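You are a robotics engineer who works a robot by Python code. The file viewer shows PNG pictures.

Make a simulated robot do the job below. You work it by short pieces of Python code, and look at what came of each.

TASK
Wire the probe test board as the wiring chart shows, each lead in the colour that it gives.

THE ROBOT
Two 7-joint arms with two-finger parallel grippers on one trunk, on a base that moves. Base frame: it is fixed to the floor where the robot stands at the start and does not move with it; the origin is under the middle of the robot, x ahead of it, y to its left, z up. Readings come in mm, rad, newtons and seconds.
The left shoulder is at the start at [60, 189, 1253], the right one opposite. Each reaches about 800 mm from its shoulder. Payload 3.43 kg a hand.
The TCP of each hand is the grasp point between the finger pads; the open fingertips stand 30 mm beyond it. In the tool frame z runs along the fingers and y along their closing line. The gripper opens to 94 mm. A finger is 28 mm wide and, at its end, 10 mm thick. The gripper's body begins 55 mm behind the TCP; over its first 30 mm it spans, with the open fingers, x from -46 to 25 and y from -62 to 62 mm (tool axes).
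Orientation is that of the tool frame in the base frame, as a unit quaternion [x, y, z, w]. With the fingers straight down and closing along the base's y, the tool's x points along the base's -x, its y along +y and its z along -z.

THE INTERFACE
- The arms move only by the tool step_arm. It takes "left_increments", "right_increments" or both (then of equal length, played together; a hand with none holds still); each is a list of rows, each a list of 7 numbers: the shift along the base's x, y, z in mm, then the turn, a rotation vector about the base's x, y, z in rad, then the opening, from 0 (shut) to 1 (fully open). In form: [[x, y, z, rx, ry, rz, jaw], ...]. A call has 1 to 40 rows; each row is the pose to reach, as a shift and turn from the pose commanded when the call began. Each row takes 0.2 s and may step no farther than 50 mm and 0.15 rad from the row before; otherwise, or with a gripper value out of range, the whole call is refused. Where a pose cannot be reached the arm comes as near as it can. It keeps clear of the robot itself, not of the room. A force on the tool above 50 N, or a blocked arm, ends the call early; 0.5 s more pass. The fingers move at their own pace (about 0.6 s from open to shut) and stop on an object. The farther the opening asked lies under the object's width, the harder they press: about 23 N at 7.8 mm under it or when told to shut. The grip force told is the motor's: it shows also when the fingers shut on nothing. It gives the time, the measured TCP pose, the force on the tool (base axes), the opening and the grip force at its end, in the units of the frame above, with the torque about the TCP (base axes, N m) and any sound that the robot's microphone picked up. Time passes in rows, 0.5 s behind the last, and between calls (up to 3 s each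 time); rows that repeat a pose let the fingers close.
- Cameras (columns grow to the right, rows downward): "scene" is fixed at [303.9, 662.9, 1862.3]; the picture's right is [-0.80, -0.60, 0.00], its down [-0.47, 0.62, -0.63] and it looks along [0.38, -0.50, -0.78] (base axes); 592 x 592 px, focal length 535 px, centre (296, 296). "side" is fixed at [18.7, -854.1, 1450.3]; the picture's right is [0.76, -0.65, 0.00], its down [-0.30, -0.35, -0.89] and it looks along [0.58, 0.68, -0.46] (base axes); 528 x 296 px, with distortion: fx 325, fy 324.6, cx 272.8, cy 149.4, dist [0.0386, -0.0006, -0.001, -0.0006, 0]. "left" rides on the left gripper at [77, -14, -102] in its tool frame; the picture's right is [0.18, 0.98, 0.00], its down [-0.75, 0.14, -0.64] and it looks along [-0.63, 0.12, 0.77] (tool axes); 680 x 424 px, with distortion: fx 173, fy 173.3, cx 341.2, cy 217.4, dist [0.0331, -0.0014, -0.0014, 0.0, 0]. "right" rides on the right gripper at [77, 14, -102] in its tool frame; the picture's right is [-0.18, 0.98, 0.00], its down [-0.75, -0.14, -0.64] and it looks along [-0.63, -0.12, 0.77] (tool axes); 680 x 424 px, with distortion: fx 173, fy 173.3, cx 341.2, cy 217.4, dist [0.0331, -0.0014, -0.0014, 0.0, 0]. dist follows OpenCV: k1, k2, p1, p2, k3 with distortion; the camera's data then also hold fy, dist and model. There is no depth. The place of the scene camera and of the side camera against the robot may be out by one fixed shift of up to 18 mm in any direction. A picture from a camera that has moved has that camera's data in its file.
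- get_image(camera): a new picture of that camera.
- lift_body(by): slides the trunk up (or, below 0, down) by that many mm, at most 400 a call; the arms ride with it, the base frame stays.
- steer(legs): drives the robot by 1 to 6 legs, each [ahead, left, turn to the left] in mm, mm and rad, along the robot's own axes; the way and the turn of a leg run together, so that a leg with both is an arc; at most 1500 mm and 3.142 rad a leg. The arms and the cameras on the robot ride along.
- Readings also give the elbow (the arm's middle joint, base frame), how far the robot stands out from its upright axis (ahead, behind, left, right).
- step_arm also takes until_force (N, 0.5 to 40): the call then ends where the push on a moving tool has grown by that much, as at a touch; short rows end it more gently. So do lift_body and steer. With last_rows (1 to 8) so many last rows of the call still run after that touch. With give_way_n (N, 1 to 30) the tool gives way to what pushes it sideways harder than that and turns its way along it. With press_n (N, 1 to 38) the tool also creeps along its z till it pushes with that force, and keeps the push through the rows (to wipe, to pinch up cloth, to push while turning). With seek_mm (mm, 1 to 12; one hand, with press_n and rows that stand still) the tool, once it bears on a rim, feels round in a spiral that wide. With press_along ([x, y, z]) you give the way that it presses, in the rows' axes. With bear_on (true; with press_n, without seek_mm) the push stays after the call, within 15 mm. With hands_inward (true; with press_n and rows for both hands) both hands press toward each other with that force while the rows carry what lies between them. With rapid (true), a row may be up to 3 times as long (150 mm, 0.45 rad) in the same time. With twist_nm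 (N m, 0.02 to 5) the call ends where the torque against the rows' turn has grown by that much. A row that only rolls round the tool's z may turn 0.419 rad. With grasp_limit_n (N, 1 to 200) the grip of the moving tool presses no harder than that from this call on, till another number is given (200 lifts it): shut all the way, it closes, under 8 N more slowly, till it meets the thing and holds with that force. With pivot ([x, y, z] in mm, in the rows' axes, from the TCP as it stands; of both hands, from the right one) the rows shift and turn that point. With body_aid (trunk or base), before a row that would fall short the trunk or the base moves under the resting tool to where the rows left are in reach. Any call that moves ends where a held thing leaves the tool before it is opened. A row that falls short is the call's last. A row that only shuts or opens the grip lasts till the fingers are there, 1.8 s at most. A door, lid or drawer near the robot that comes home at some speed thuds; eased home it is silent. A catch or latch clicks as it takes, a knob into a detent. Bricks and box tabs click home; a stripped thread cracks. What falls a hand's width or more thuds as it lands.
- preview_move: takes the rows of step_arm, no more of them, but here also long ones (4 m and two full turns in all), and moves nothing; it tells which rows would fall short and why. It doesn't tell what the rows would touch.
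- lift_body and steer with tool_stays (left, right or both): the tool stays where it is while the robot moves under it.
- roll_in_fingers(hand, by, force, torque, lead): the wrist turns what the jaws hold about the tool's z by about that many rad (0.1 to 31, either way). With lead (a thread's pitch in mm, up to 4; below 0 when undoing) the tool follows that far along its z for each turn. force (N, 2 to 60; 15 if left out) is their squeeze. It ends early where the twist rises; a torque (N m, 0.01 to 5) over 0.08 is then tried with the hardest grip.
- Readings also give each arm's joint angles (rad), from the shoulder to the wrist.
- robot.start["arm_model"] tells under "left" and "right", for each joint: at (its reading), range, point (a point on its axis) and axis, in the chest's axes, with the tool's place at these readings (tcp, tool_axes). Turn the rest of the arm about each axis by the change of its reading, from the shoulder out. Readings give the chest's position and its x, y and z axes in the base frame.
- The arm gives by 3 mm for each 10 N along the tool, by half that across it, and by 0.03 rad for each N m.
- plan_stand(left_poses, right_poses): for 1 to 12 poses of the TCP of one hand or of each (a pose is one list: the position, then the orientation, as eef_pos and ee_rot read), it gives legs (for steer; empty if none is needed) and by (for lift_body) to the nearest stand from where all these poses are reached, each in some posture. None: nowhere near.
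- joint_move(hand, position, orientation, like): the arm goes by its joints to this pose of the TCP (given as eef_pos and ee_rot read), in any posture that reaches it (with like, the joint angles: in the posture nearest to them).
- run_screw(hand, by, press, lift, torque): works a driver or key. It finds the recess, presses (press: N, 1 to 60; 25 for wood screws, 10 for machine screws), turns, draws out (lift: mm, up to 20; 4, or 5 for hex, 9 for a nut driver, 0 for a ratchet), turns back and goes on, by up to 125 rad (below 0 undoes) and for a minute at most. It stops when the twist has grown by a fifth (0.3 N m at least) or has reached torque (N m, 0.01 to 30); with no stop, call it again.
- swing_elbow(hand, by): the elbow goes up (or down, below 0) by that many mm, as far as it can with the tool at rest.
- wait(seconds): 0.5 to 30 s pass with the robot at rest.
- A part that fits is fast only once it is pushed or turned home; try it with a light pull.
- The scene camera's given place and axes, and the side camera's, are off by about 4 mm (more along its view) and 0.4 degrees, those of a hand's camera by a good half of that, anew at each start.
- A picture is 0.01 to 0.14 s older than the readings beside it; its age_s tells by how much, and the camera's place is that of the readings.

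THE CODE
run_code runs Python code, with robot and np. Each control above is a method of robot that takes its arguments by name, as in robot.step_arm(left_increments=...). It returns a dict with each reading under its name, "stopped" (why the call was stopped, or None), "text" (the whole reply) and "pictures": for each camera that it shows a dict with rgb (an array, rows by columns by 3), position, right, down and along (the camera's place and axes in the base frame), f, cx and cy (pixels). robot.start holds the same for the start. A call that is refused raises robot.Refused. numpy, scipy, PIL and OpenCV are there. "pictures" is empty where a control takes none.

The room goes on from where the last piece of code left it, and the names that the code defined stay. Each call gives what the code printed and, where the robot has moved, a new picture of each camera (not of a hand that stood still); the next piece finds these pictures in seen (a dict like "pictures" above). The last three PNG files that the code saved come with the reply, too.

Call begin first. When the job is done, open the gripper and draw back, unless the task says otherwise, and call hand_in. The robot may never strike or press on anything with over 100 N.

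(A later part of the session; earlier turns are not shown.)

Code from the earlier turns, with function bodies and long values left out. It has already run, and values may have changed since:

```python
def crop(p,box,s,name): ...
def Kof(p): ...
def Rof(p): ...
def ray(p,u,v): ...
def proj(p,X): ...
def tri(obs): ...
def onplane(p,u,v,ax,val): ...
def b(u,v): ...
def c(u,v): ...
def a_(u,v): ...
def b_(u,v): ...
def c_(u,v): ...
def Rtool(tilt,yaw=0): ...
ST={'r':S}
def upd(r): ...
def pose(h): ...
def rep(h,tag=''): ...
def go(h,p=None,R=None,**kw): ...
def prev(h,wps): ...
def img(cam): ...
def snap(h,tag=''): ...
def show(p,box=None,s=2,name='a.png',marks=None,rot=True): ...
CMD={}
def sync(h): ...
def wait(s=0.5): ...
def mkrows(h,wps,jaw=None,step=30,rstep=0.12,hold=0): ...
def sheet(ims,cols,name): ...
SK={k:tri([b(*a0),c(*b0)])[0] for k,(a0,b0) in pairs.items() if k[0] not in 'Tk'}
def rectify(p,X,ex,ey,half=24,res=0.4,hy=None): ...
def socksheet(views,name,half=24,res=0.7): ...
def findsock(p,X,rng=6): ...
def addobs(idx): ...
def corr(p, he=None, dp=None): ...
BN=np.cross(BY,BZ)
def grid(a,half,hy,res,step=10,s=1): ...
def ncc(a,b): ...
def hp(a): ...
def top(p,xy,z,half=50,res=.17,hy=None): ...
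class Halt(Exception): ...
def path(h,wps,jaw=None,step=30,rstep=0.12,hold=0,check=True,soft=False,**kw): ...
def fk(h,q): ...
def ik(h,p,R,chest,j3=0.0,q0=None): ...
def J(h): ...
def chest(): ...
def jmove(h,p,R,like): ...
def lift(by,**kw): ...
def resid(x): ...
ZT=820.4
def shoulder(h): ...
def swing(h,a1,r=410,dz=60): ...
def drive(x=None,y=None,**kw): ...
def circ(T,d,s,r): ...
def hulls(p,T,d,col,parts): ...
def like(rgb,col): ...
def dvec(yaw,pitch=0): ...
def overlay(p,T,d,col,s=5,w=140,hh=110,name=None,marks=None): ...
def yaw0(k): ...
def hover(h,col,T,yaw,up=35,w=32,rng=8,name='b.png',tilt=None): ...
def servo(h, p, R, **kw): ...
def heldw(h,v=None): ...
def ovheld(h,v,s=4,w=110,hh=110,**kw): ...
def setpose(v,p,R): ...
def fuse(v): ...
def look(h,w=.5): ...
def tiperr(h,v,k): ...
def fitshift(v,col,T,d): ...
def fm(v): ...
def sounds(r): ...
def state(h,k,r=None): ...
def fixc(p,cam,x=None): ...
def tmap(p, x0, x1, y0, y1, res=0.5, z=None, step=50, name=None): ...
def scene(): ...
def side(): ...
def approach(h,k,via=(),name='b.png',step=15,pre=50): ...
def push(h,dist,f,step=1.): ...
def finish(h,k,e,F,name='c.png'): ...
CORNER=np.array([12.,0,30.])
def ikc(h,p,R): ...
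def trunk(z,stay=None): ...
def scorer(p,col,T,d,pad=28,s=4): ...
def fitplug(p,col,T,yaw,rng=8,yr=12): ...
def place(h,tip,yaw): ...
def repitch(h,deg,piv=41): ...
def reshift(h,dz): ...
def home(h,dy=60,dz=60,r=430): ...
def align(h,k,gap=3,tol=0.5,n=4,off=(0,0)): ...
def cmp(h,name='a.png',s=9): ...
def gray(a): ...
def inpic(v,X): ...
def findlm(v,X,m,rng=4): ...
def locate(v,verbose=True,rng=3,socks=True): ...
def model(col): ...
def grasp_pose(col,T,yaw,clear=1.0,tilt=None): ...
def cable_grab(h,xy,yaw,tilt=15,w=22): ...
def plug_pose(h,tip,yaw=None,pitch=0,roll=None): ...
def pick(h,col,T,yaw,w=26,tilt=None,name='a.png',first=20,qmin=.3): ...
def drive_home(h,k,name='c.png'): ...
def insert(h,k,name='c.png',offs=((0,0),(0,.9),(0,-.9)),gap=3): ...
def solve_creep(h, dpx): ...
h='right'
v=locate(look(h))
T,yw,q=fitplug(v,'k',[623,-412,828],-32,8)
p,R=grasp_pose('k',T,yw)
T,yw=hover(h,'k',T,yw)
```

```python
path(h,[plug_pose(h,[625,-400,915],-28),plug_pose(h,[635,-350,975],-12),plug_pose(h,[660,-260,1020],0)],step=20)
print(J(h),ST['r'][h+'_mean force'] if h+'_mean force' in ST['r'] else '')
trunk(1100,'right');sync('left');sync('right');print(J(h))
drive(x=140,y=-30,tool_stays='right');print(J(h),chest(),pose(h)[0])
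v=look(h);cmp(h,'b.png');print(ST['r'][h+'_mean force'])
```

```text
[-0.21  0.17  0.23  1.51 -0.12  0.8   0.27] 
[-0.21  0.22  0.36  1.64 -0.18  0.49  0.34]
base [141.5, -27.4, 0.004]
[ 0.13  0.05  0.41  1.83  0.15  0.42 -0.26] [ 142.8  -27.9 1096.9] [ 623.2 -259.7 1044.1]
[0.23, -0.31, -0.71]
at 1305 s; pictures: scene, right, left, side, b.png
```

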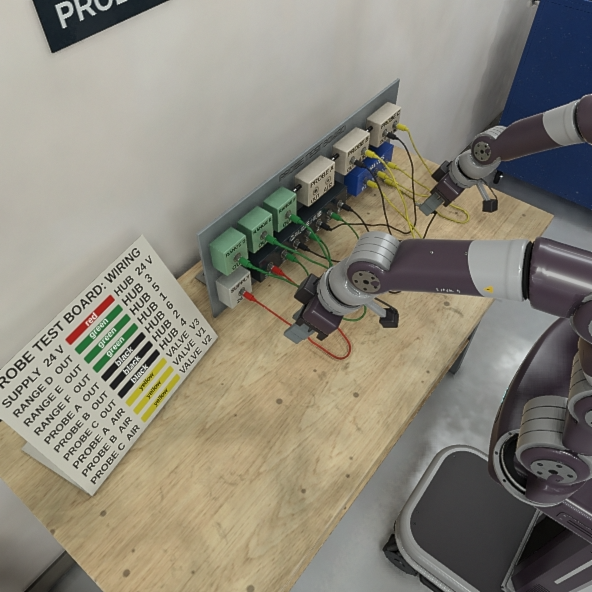

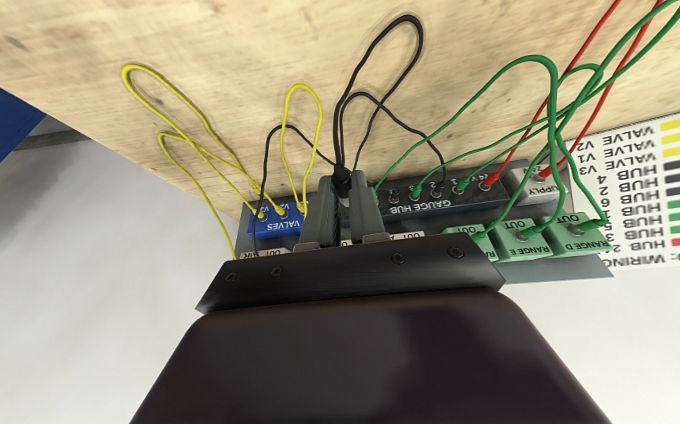

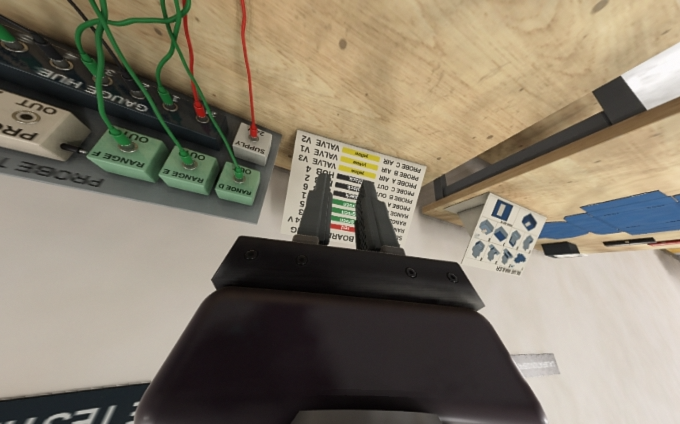

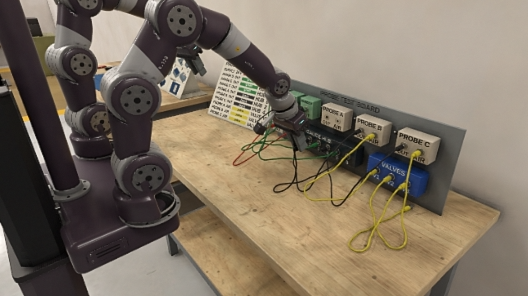

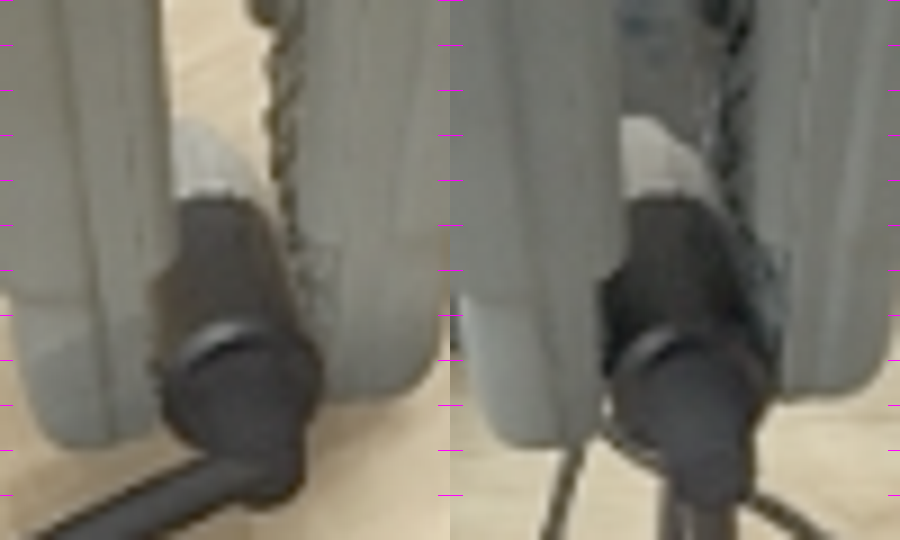

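```python
path(h,[plug_pose(h,[720,-185,1030])],step=20)
trunk(1175,'right');sync('left');sync('right');print(J(h))
print(prev(h,[plug_pose(h,SK['Ao']-BN*50),plug_pose(h,SK['Ao']+BN*13)]))
approach(h,'Ao')
cmp(h,'a.png')
```

```text
[-0.08  0.33  0.43  1.63 -0.13  0.32  0.22]
every row is in reach
locate 14 [ 0.17 -0.46 -0.6 ] rms 0.1
(array([-20.44,  -0.17,   1.13]), array([-0.27, -0.11])) J [-0.13  0.86  0.18  1.   -0.11  0.66  0.23] F [-0.22, -0.23, -0.38] w 13.7
at 1312 s; pictures: scene, right, left, side, b.png, a.png
```

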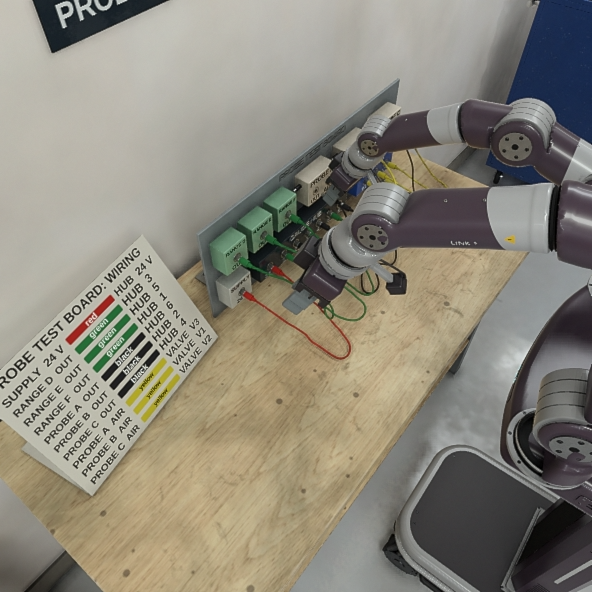

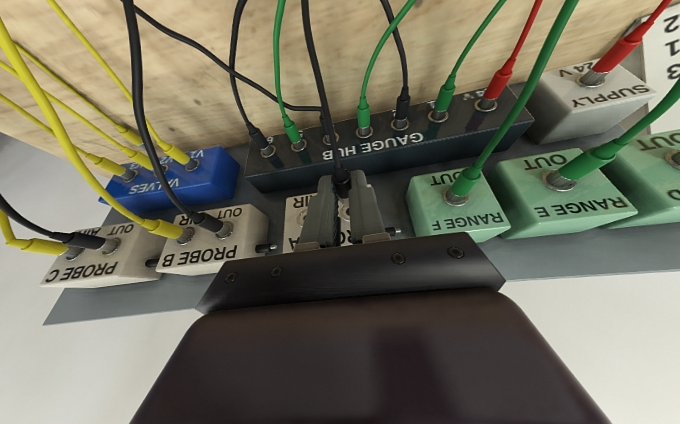

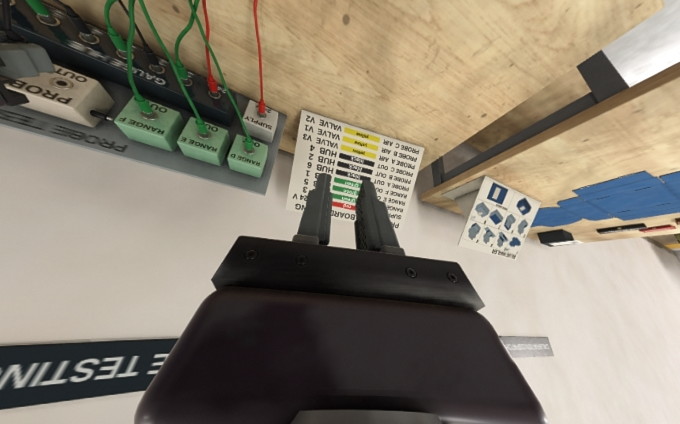

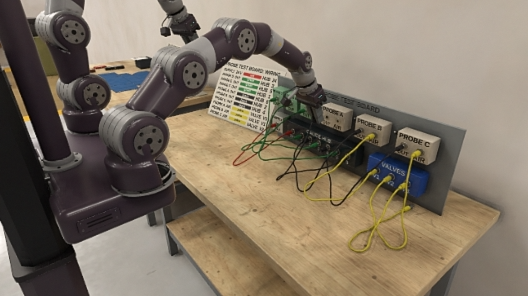

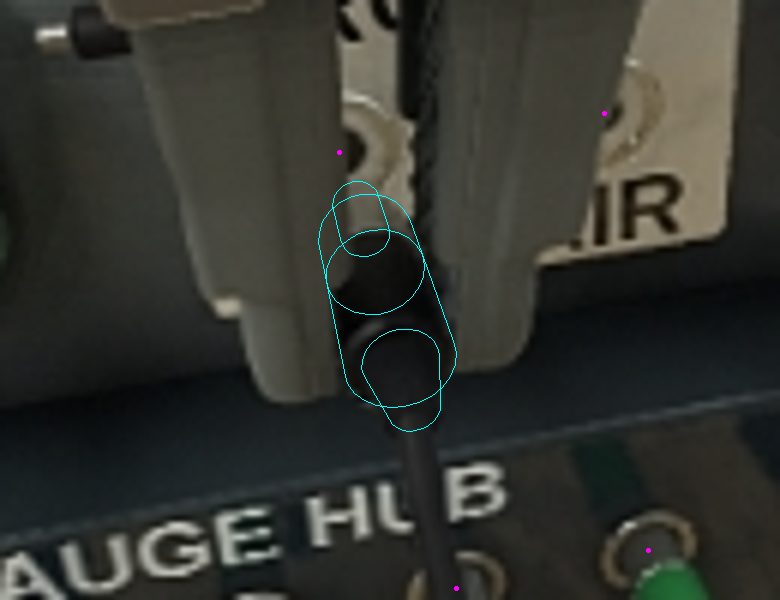

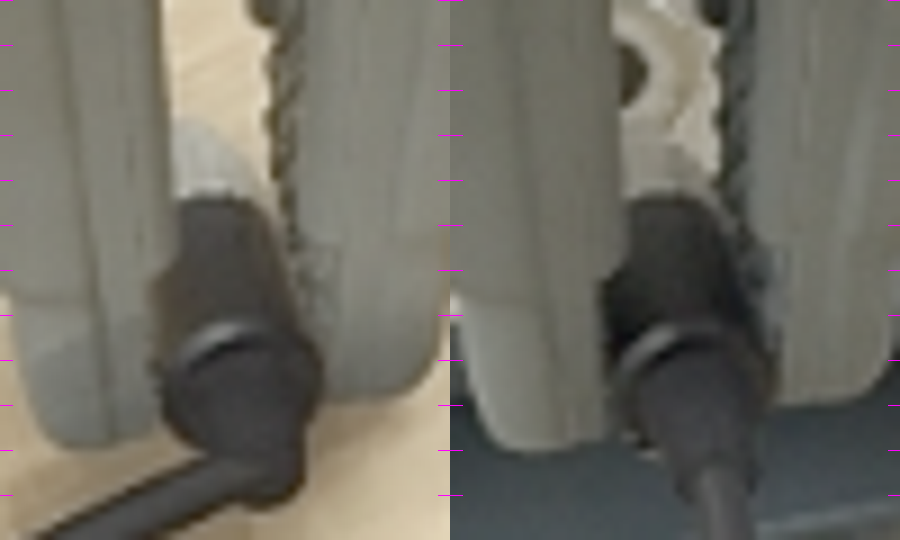

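```python
go(h,*plug_pose(h,SK['Ao']-BN*8),step=6,hold=1)
insert(h,'Ao')
```

```text
aligned [-2.5  -0.12  0.23] 2
first (0, 0) [3.38 0.11 0.16] [-2.    0.02  0.43] []
home [ 9.06 -0.05  0.26] [-8.63  1.01  1.78] ['heard: snap'] True
pull [ 8.96 -0.07  0.27] [ 2.69 -0.01  0.16] []
again [ 8.96 -0.07  0.27] [-1.88 -2.16 -0.76] []
released Ao []
at 1333 s; pictures: scene, right, side, c.png
```

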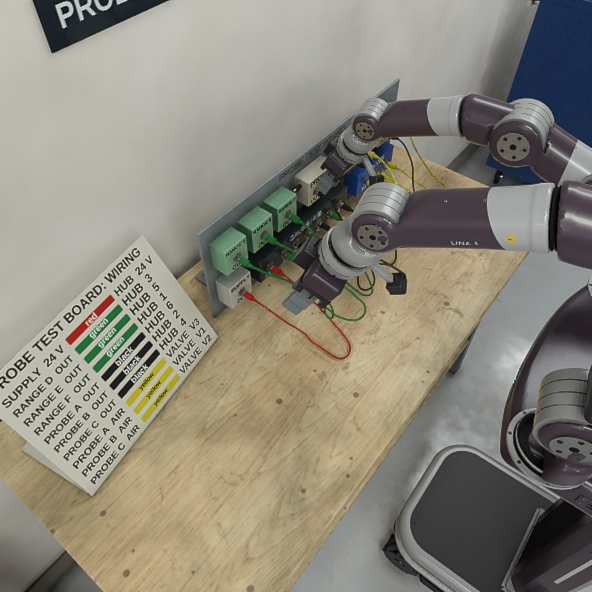

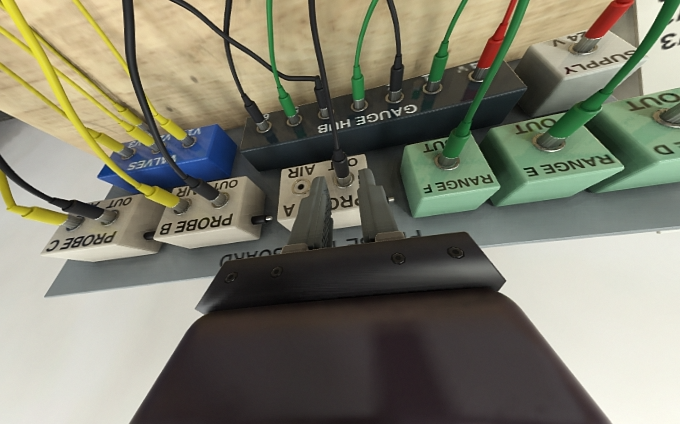

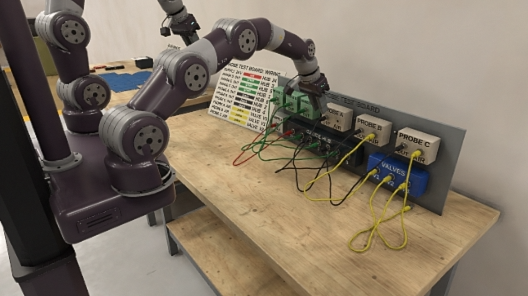

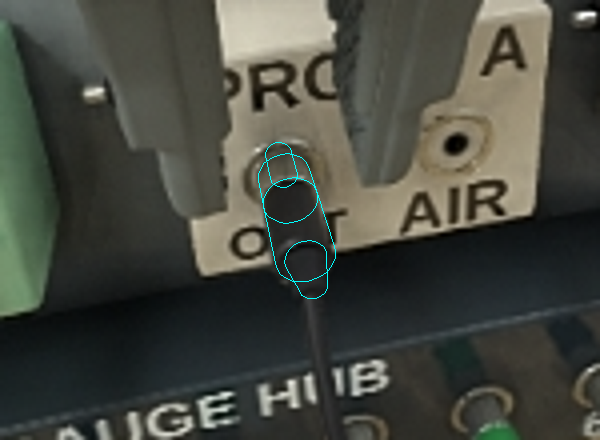

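```python
path(h,[([770,-165,1130],None),([660,-220,1180],Rtool(28,0)),([620,-250,1200],Rtool(28,0))],step=35)
drive(x=120,y=-280)
trunk(1050);sync('left');sync('right')
print(pose('right')[0],pose('left')[0],chest())
go(h,[660,-560,990],Rtool(30,10),step=25,hold=2)
v=locate(look(h));V_a=v
tmap(v,520,940,-680,-330,res=.5,z=ZT+4,step=50,name='a.png')
print(J(h))
```

```text
base [117.8, -274.9, -0.005]
[ 593.2 -499.9 1073.7] [ 579.1    9.6 1120.5] [ 118.9 -275.3 1052.3]
locate 12 [0.73 2.56 0.02] rms 0.125
[ 0.28  0.23  0.43  1.58  0.5   0.47 -0.86]
at 1342 s; pictures: scene, right, left, side, a.png
```

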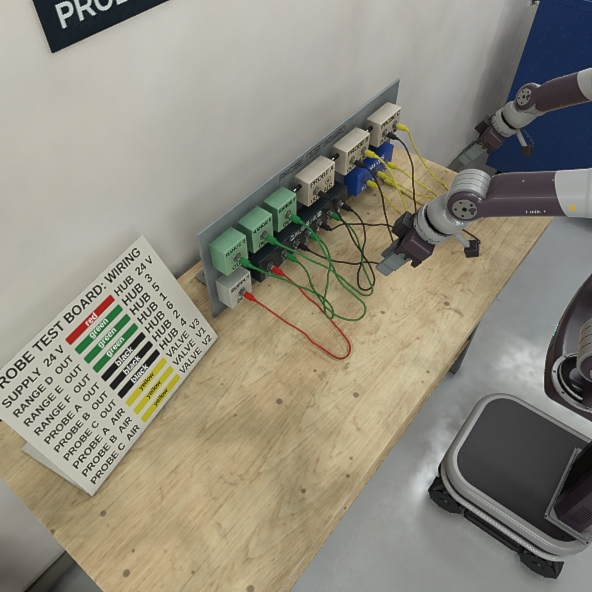

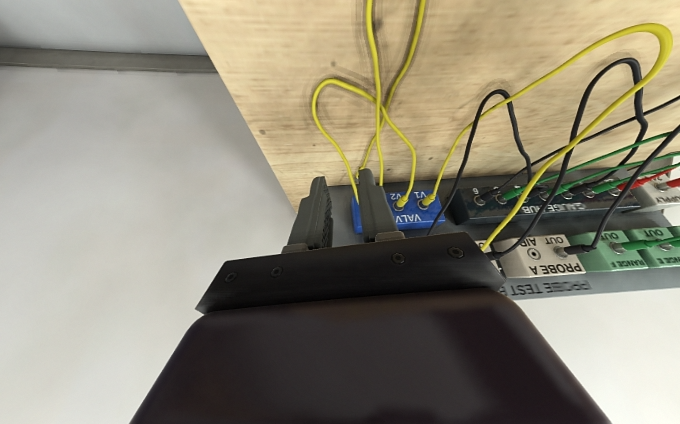

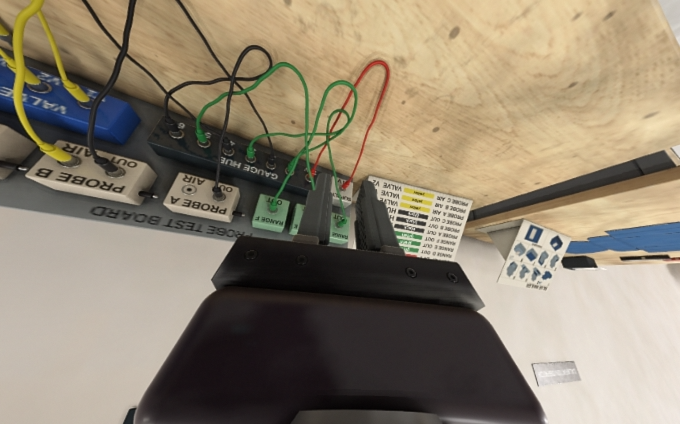

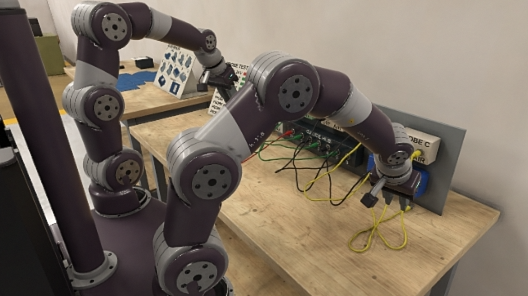

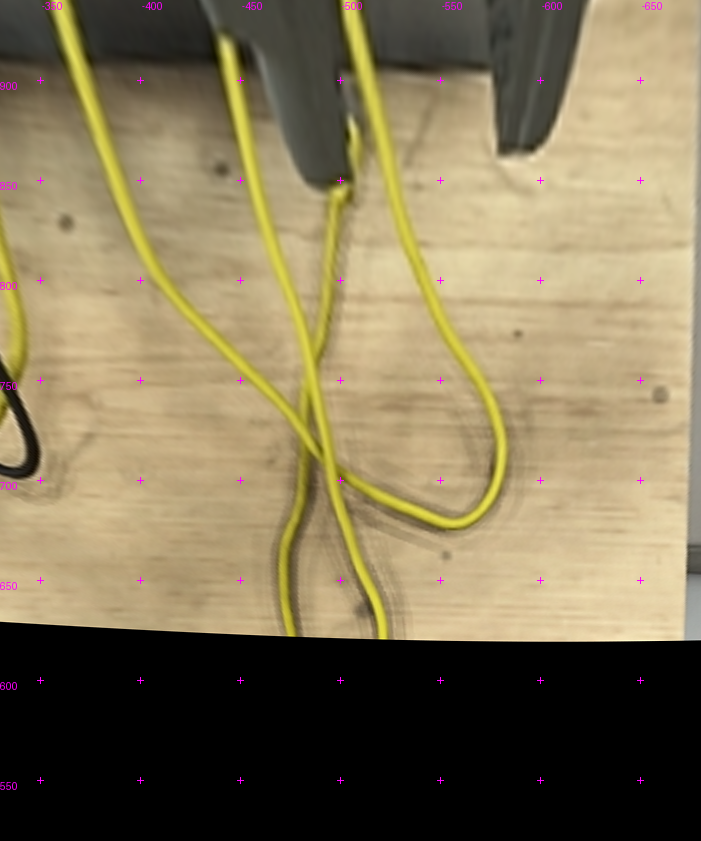

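```python
R=Rtool(15,-14);p=np.array([672,-475,ZT+1])-dvec(-14)*4-R.apply(CORNER)
print(prev(h,[([640,-480,960],R),(p+[0,0,25],R),(p,R),(p+[-100,35,15],Rtool(15,30))]))
path(h,[([630,-480,960],R),(p+[0,0,45],R)],jaw=20/94,step=20,hold=2)
v=look(h);tmap(v,580,800,-580,-380,res=.3,z=ZT+2.5,step=20,name='a.png');print(J(h))
show(v,(240,80,440,240),4,'b.png',marks=proj(v,[[672,-475,ZT+2.5]]))
```

```text
every row is in reach
[-0.01  0.52  0.36  1.47 -0.13  0.54  0.36]
at 1345 s; pictures: scene, right, side, a.png, b.png
```

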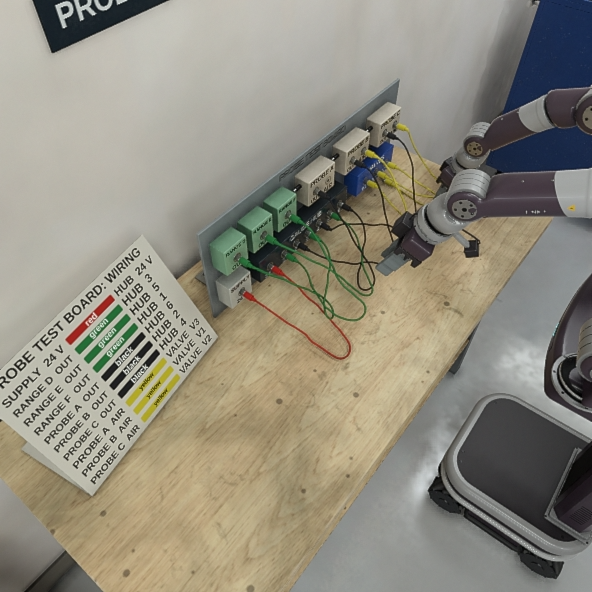

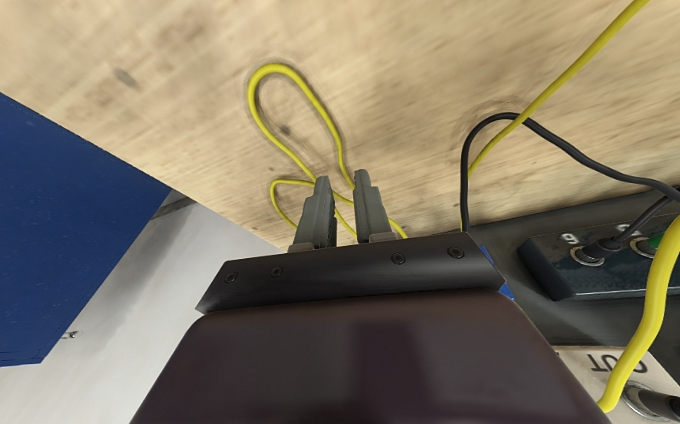

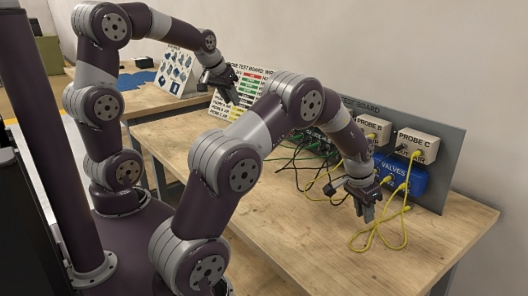

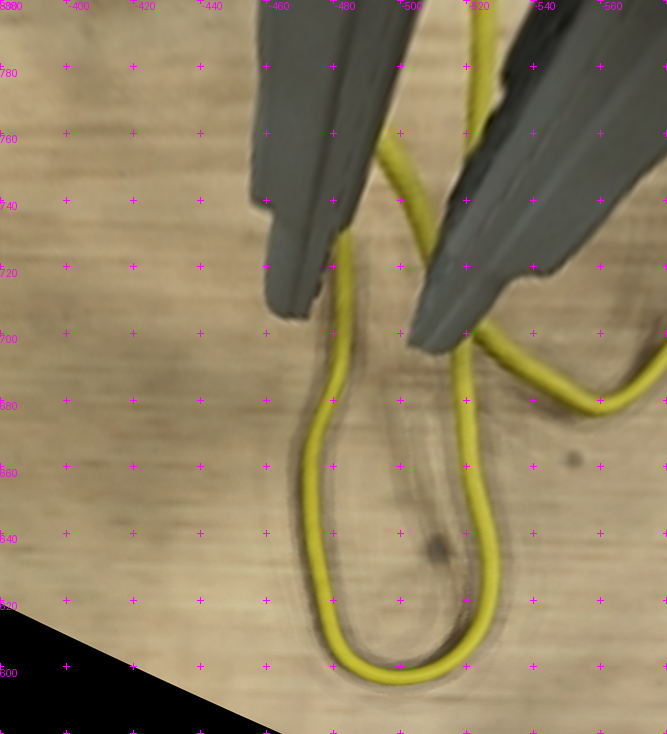

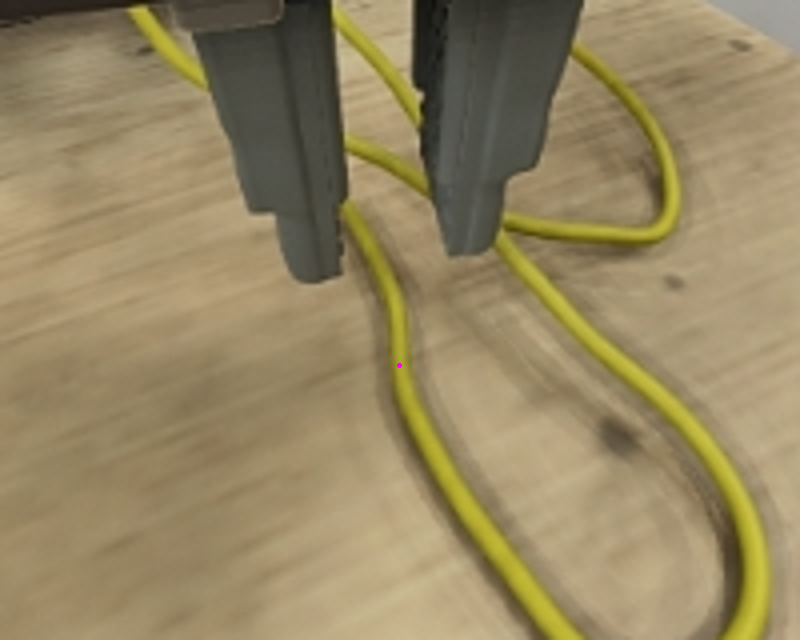

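```python
cable_grab(h,[671,-475.5],-14,w=17)
c0=CMD[h][0].copy()
path(h,[(c0+[0,0,4],None),(c0+[-5,2,12],None)],step=4,hold=2,check=False)
v=look(h);print(ST['r'][h+'_mean force'],ST['r'][h+'_gripper_width'])
show(v,(240,80,440,240),4,'b.png')
crop(img('side'),(300,130,460,280),5,'a.png')
```

```text
off [-0.86  0.7  -1.01]
width 4.0
[-0.01, 0.09, -0.07] 4.0
at 1355 s; pictures: scene, right, side, b.png, a.png
```

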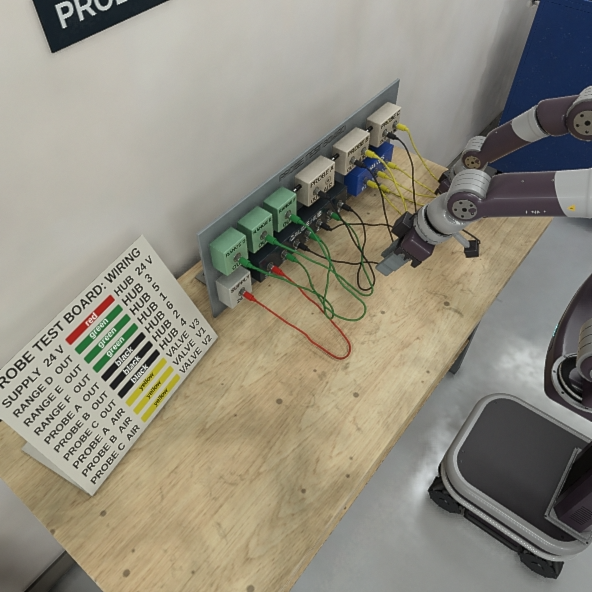

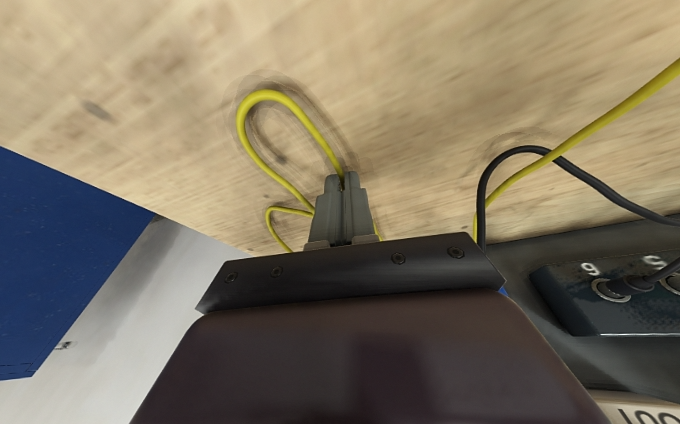

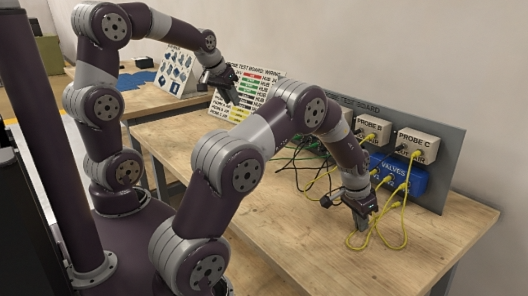

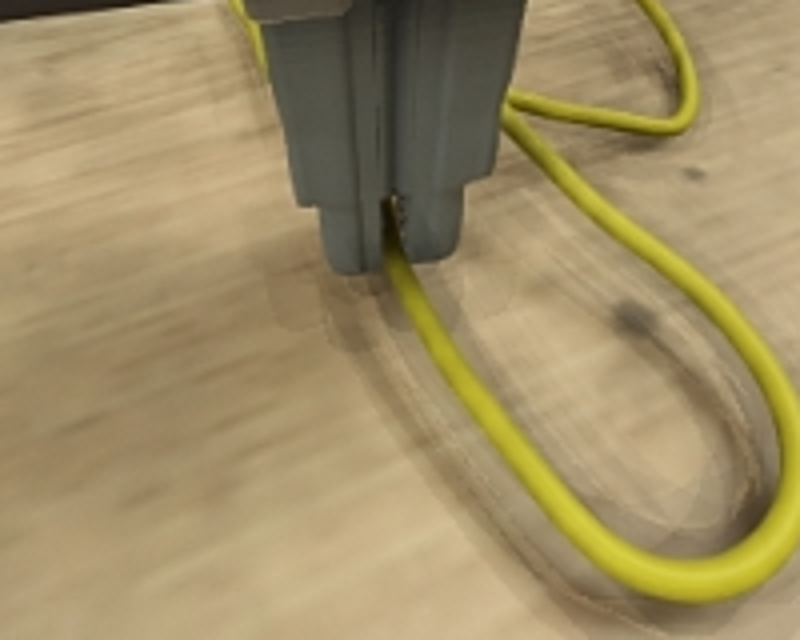

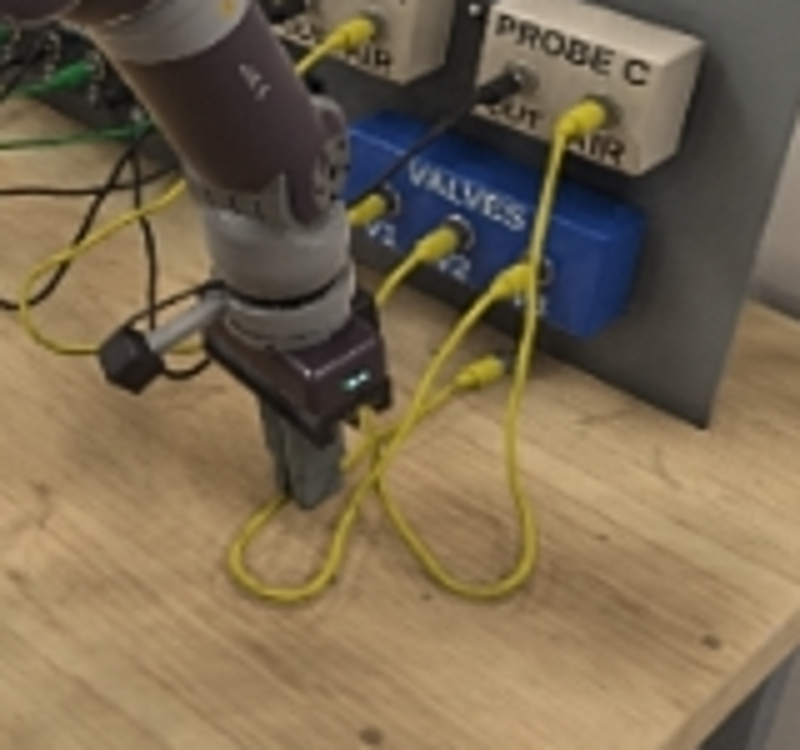

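```python
r=path(h,[(c0+[-50,15,12],Rtool(15,0)),(c0+[-100,38,12],Rtool(15,18))],step=6,until_force=3,soft=True)
print(r['stopped'])
v=look(h);print(ST['r'][h+'_mean force'],ST['r'][h+'_gripper_width'],J(h))
tmap(v,480,900,-620,-320,res=.5,z=ZT+2.5,step=50,name='b.png')
crop(img('side'),(280,130,460,290),5,'a.png')
```

```text
None
[0.11, -0.24, 0.03] 4.0 [-0.04  0.26  0.58  1.8   0.29  0.26 -0.55]
at 1360 s; pictures: scene, right, side, b.png, a.png
```

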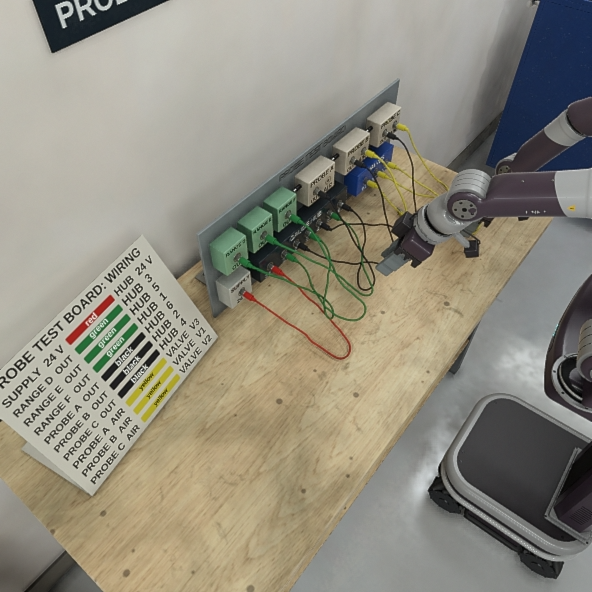

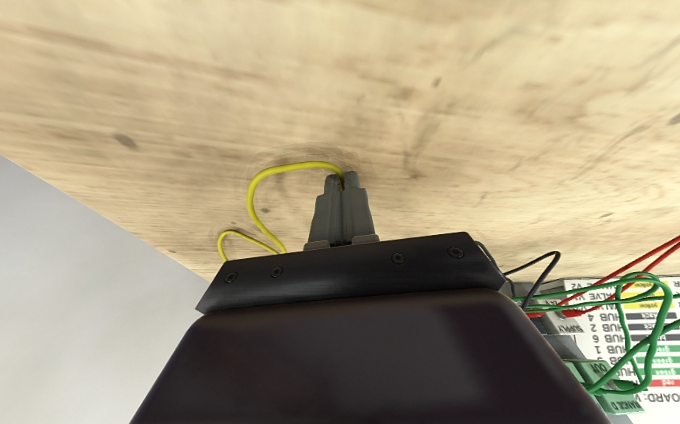

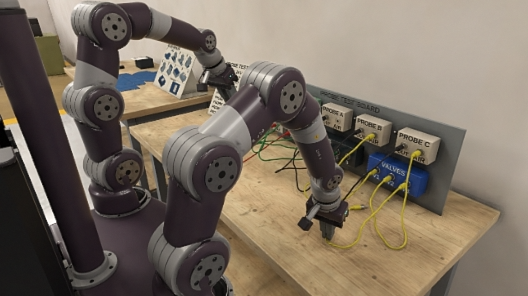

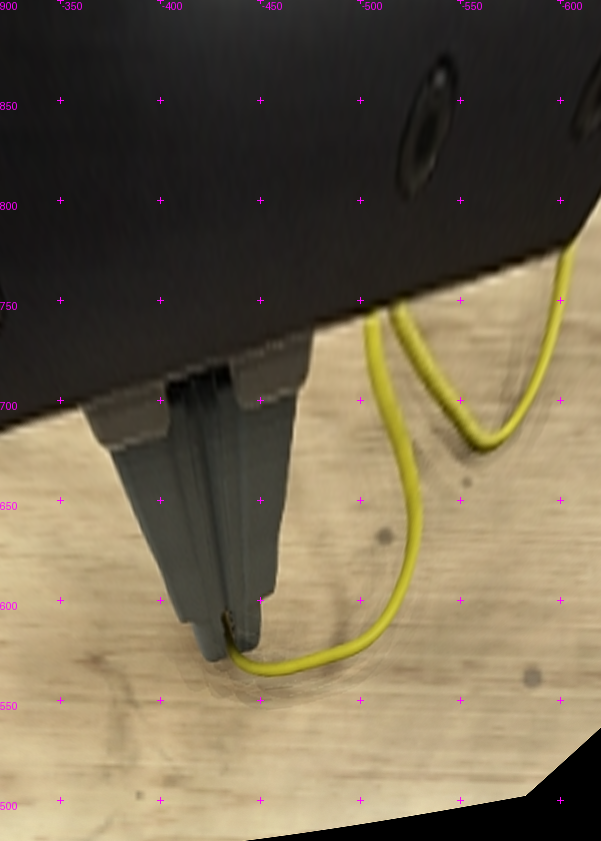

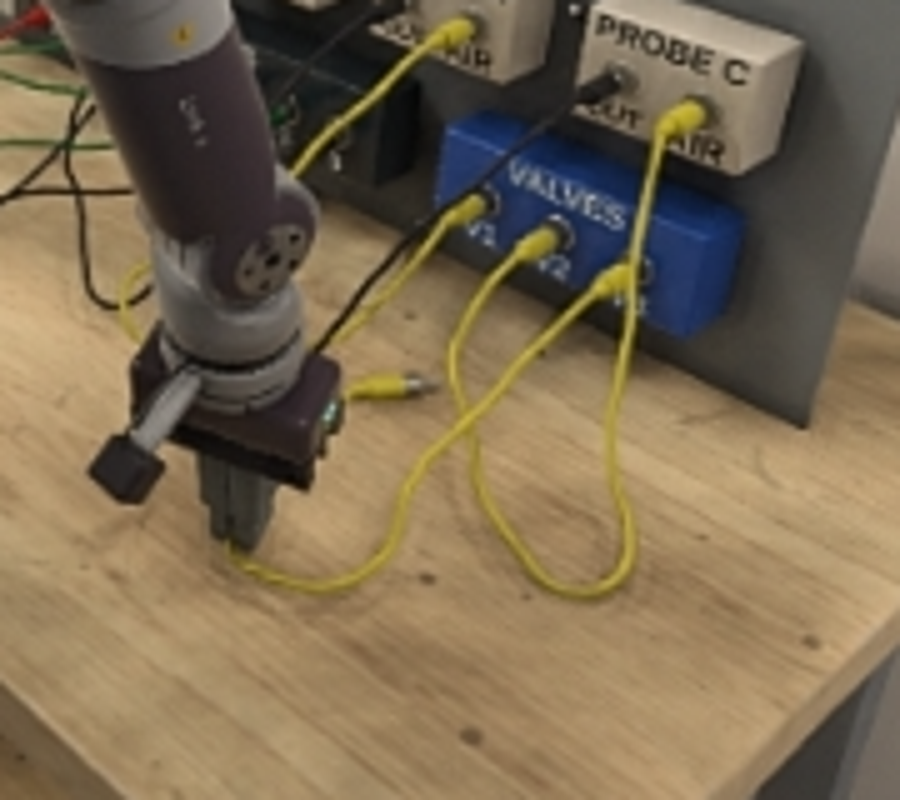

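```python
go(h,CMD[h][0]+[0,0,-9],step=2,until_force=2.5,soft=True,check=False)
go(h,jaw=22/94,hold=2,check=False)
go(h,CMD[h][0]+[0,0,45],step=10,check=False)
go(h,[620,-470,990],Rtool(32,0),jaw=0.5,step=20,hold=2)
v=locate(look(h));tmap(v,500,900,-620,-300,res=.45,z=ZT+3,step=50,name='b.png');V_a=v
crop(img('side'),(280,130,460,290),5,'a.png');print(J(h))
```

```text
locate 12 [0.3  0.84 0.11] rms 0.1
[ 0.02  0.07  0.43  1.86  0.07  0.21 -0.09]
at 1366 s; pictures: scene, right, side, b.png, a.png
```

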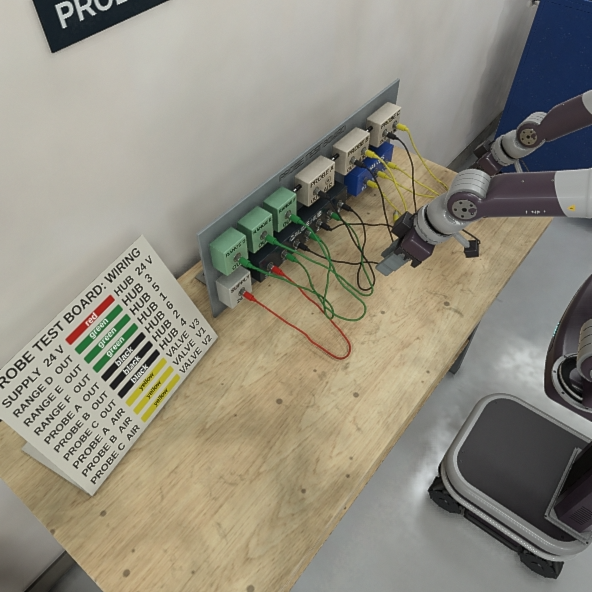

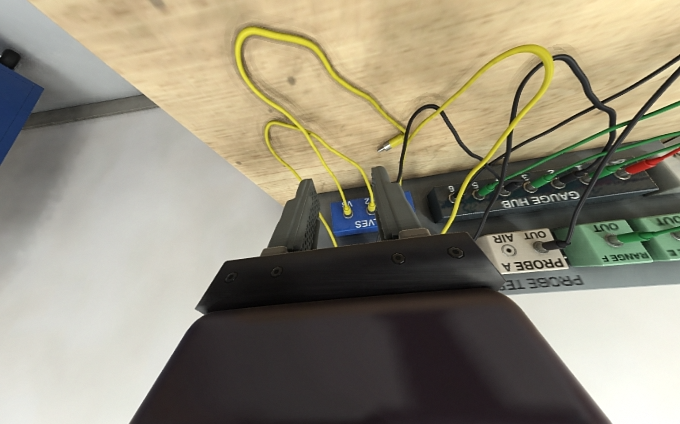

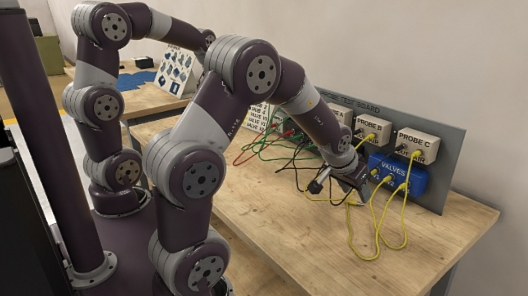

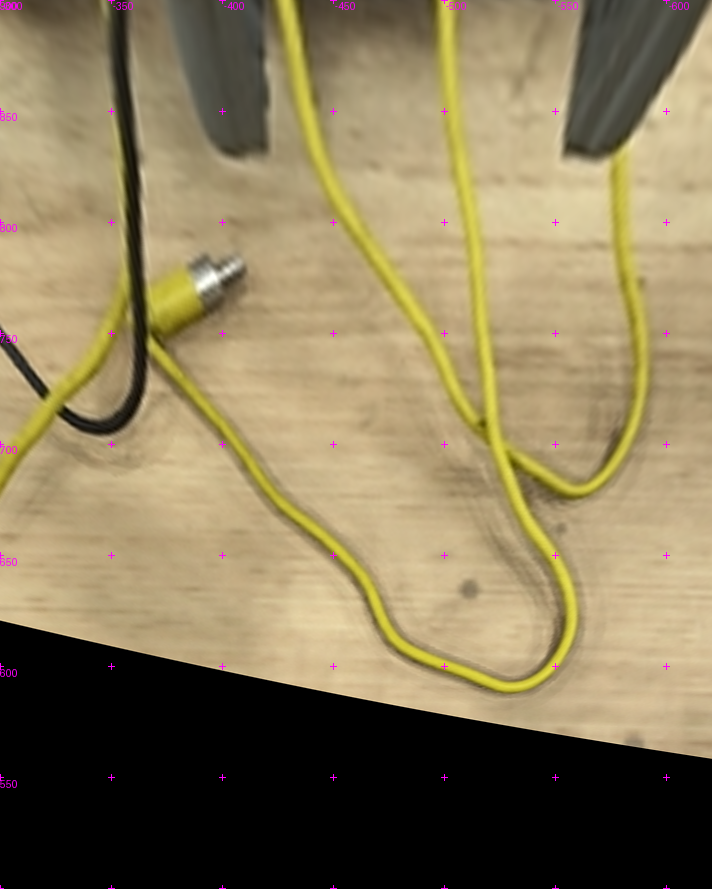

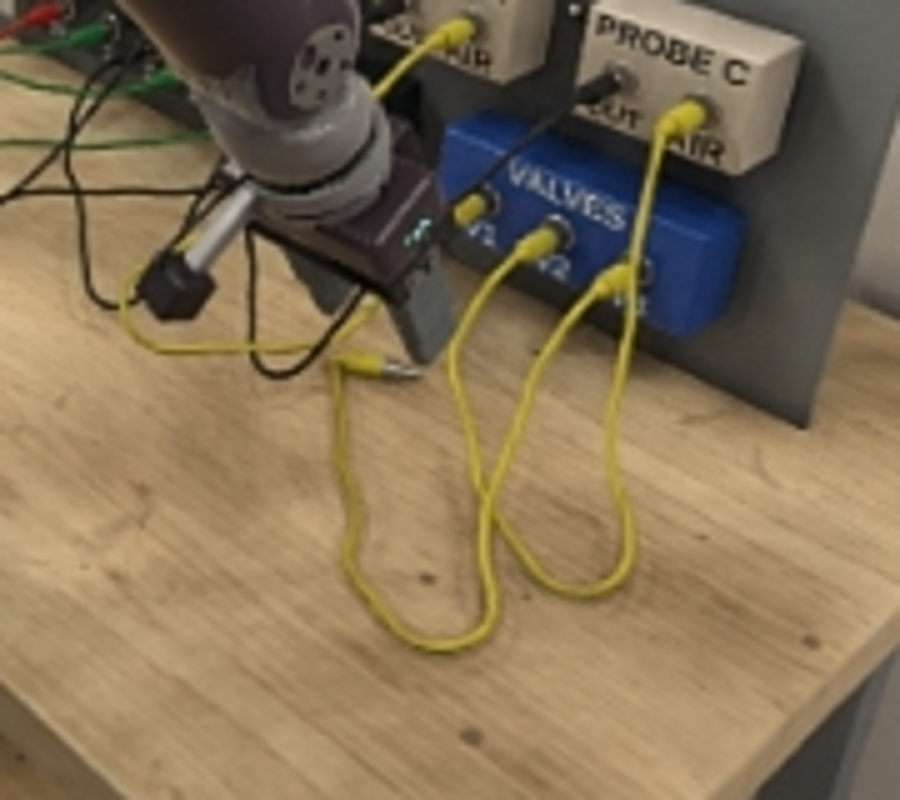

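```python
go(h,[640,-470,1030],Rtool(25,0),jaw=20/94,step=20)
drive(x=55);trunk(1025);sync('left');sync('right')
R=Rtool(18,42);xy=[674,-426];p=np.array([*xy,ZT+1])-dvec(42)*4-R.apply(CORNER)
print(prev(h,[([620,-470,950],R),(p+[0,0,25],R),(p,R),(p+[-90,-15,12],Rtool(18,25)),(p+[-175,-15,12],Rtool(18,10))]))
path(h,[([620,-470,950],R),(p+[-20,-18,50],R)],jaw=20/94,step=20,hold=2)
v=look(h);tmap(v,580,800,-540,-340,res=.3,z=ZT+2.5,step=20,name='a.png');print(J(h))
show(v,(240,80,440,240),4,'b.png',marks=proj(v,[[*xy,ZT+2.5]]))
crop(img('side'),(280,130,460,290),5,'c.png')
```

```text
base [57.9, -275.1, 0.0]
every row is in reach
[ 0.04  0.65  0.27  1.23  0.31  0.79 -0.98]
at 1374 s; pictures: scene, right, left, side, a.png, b.png, c.png
```

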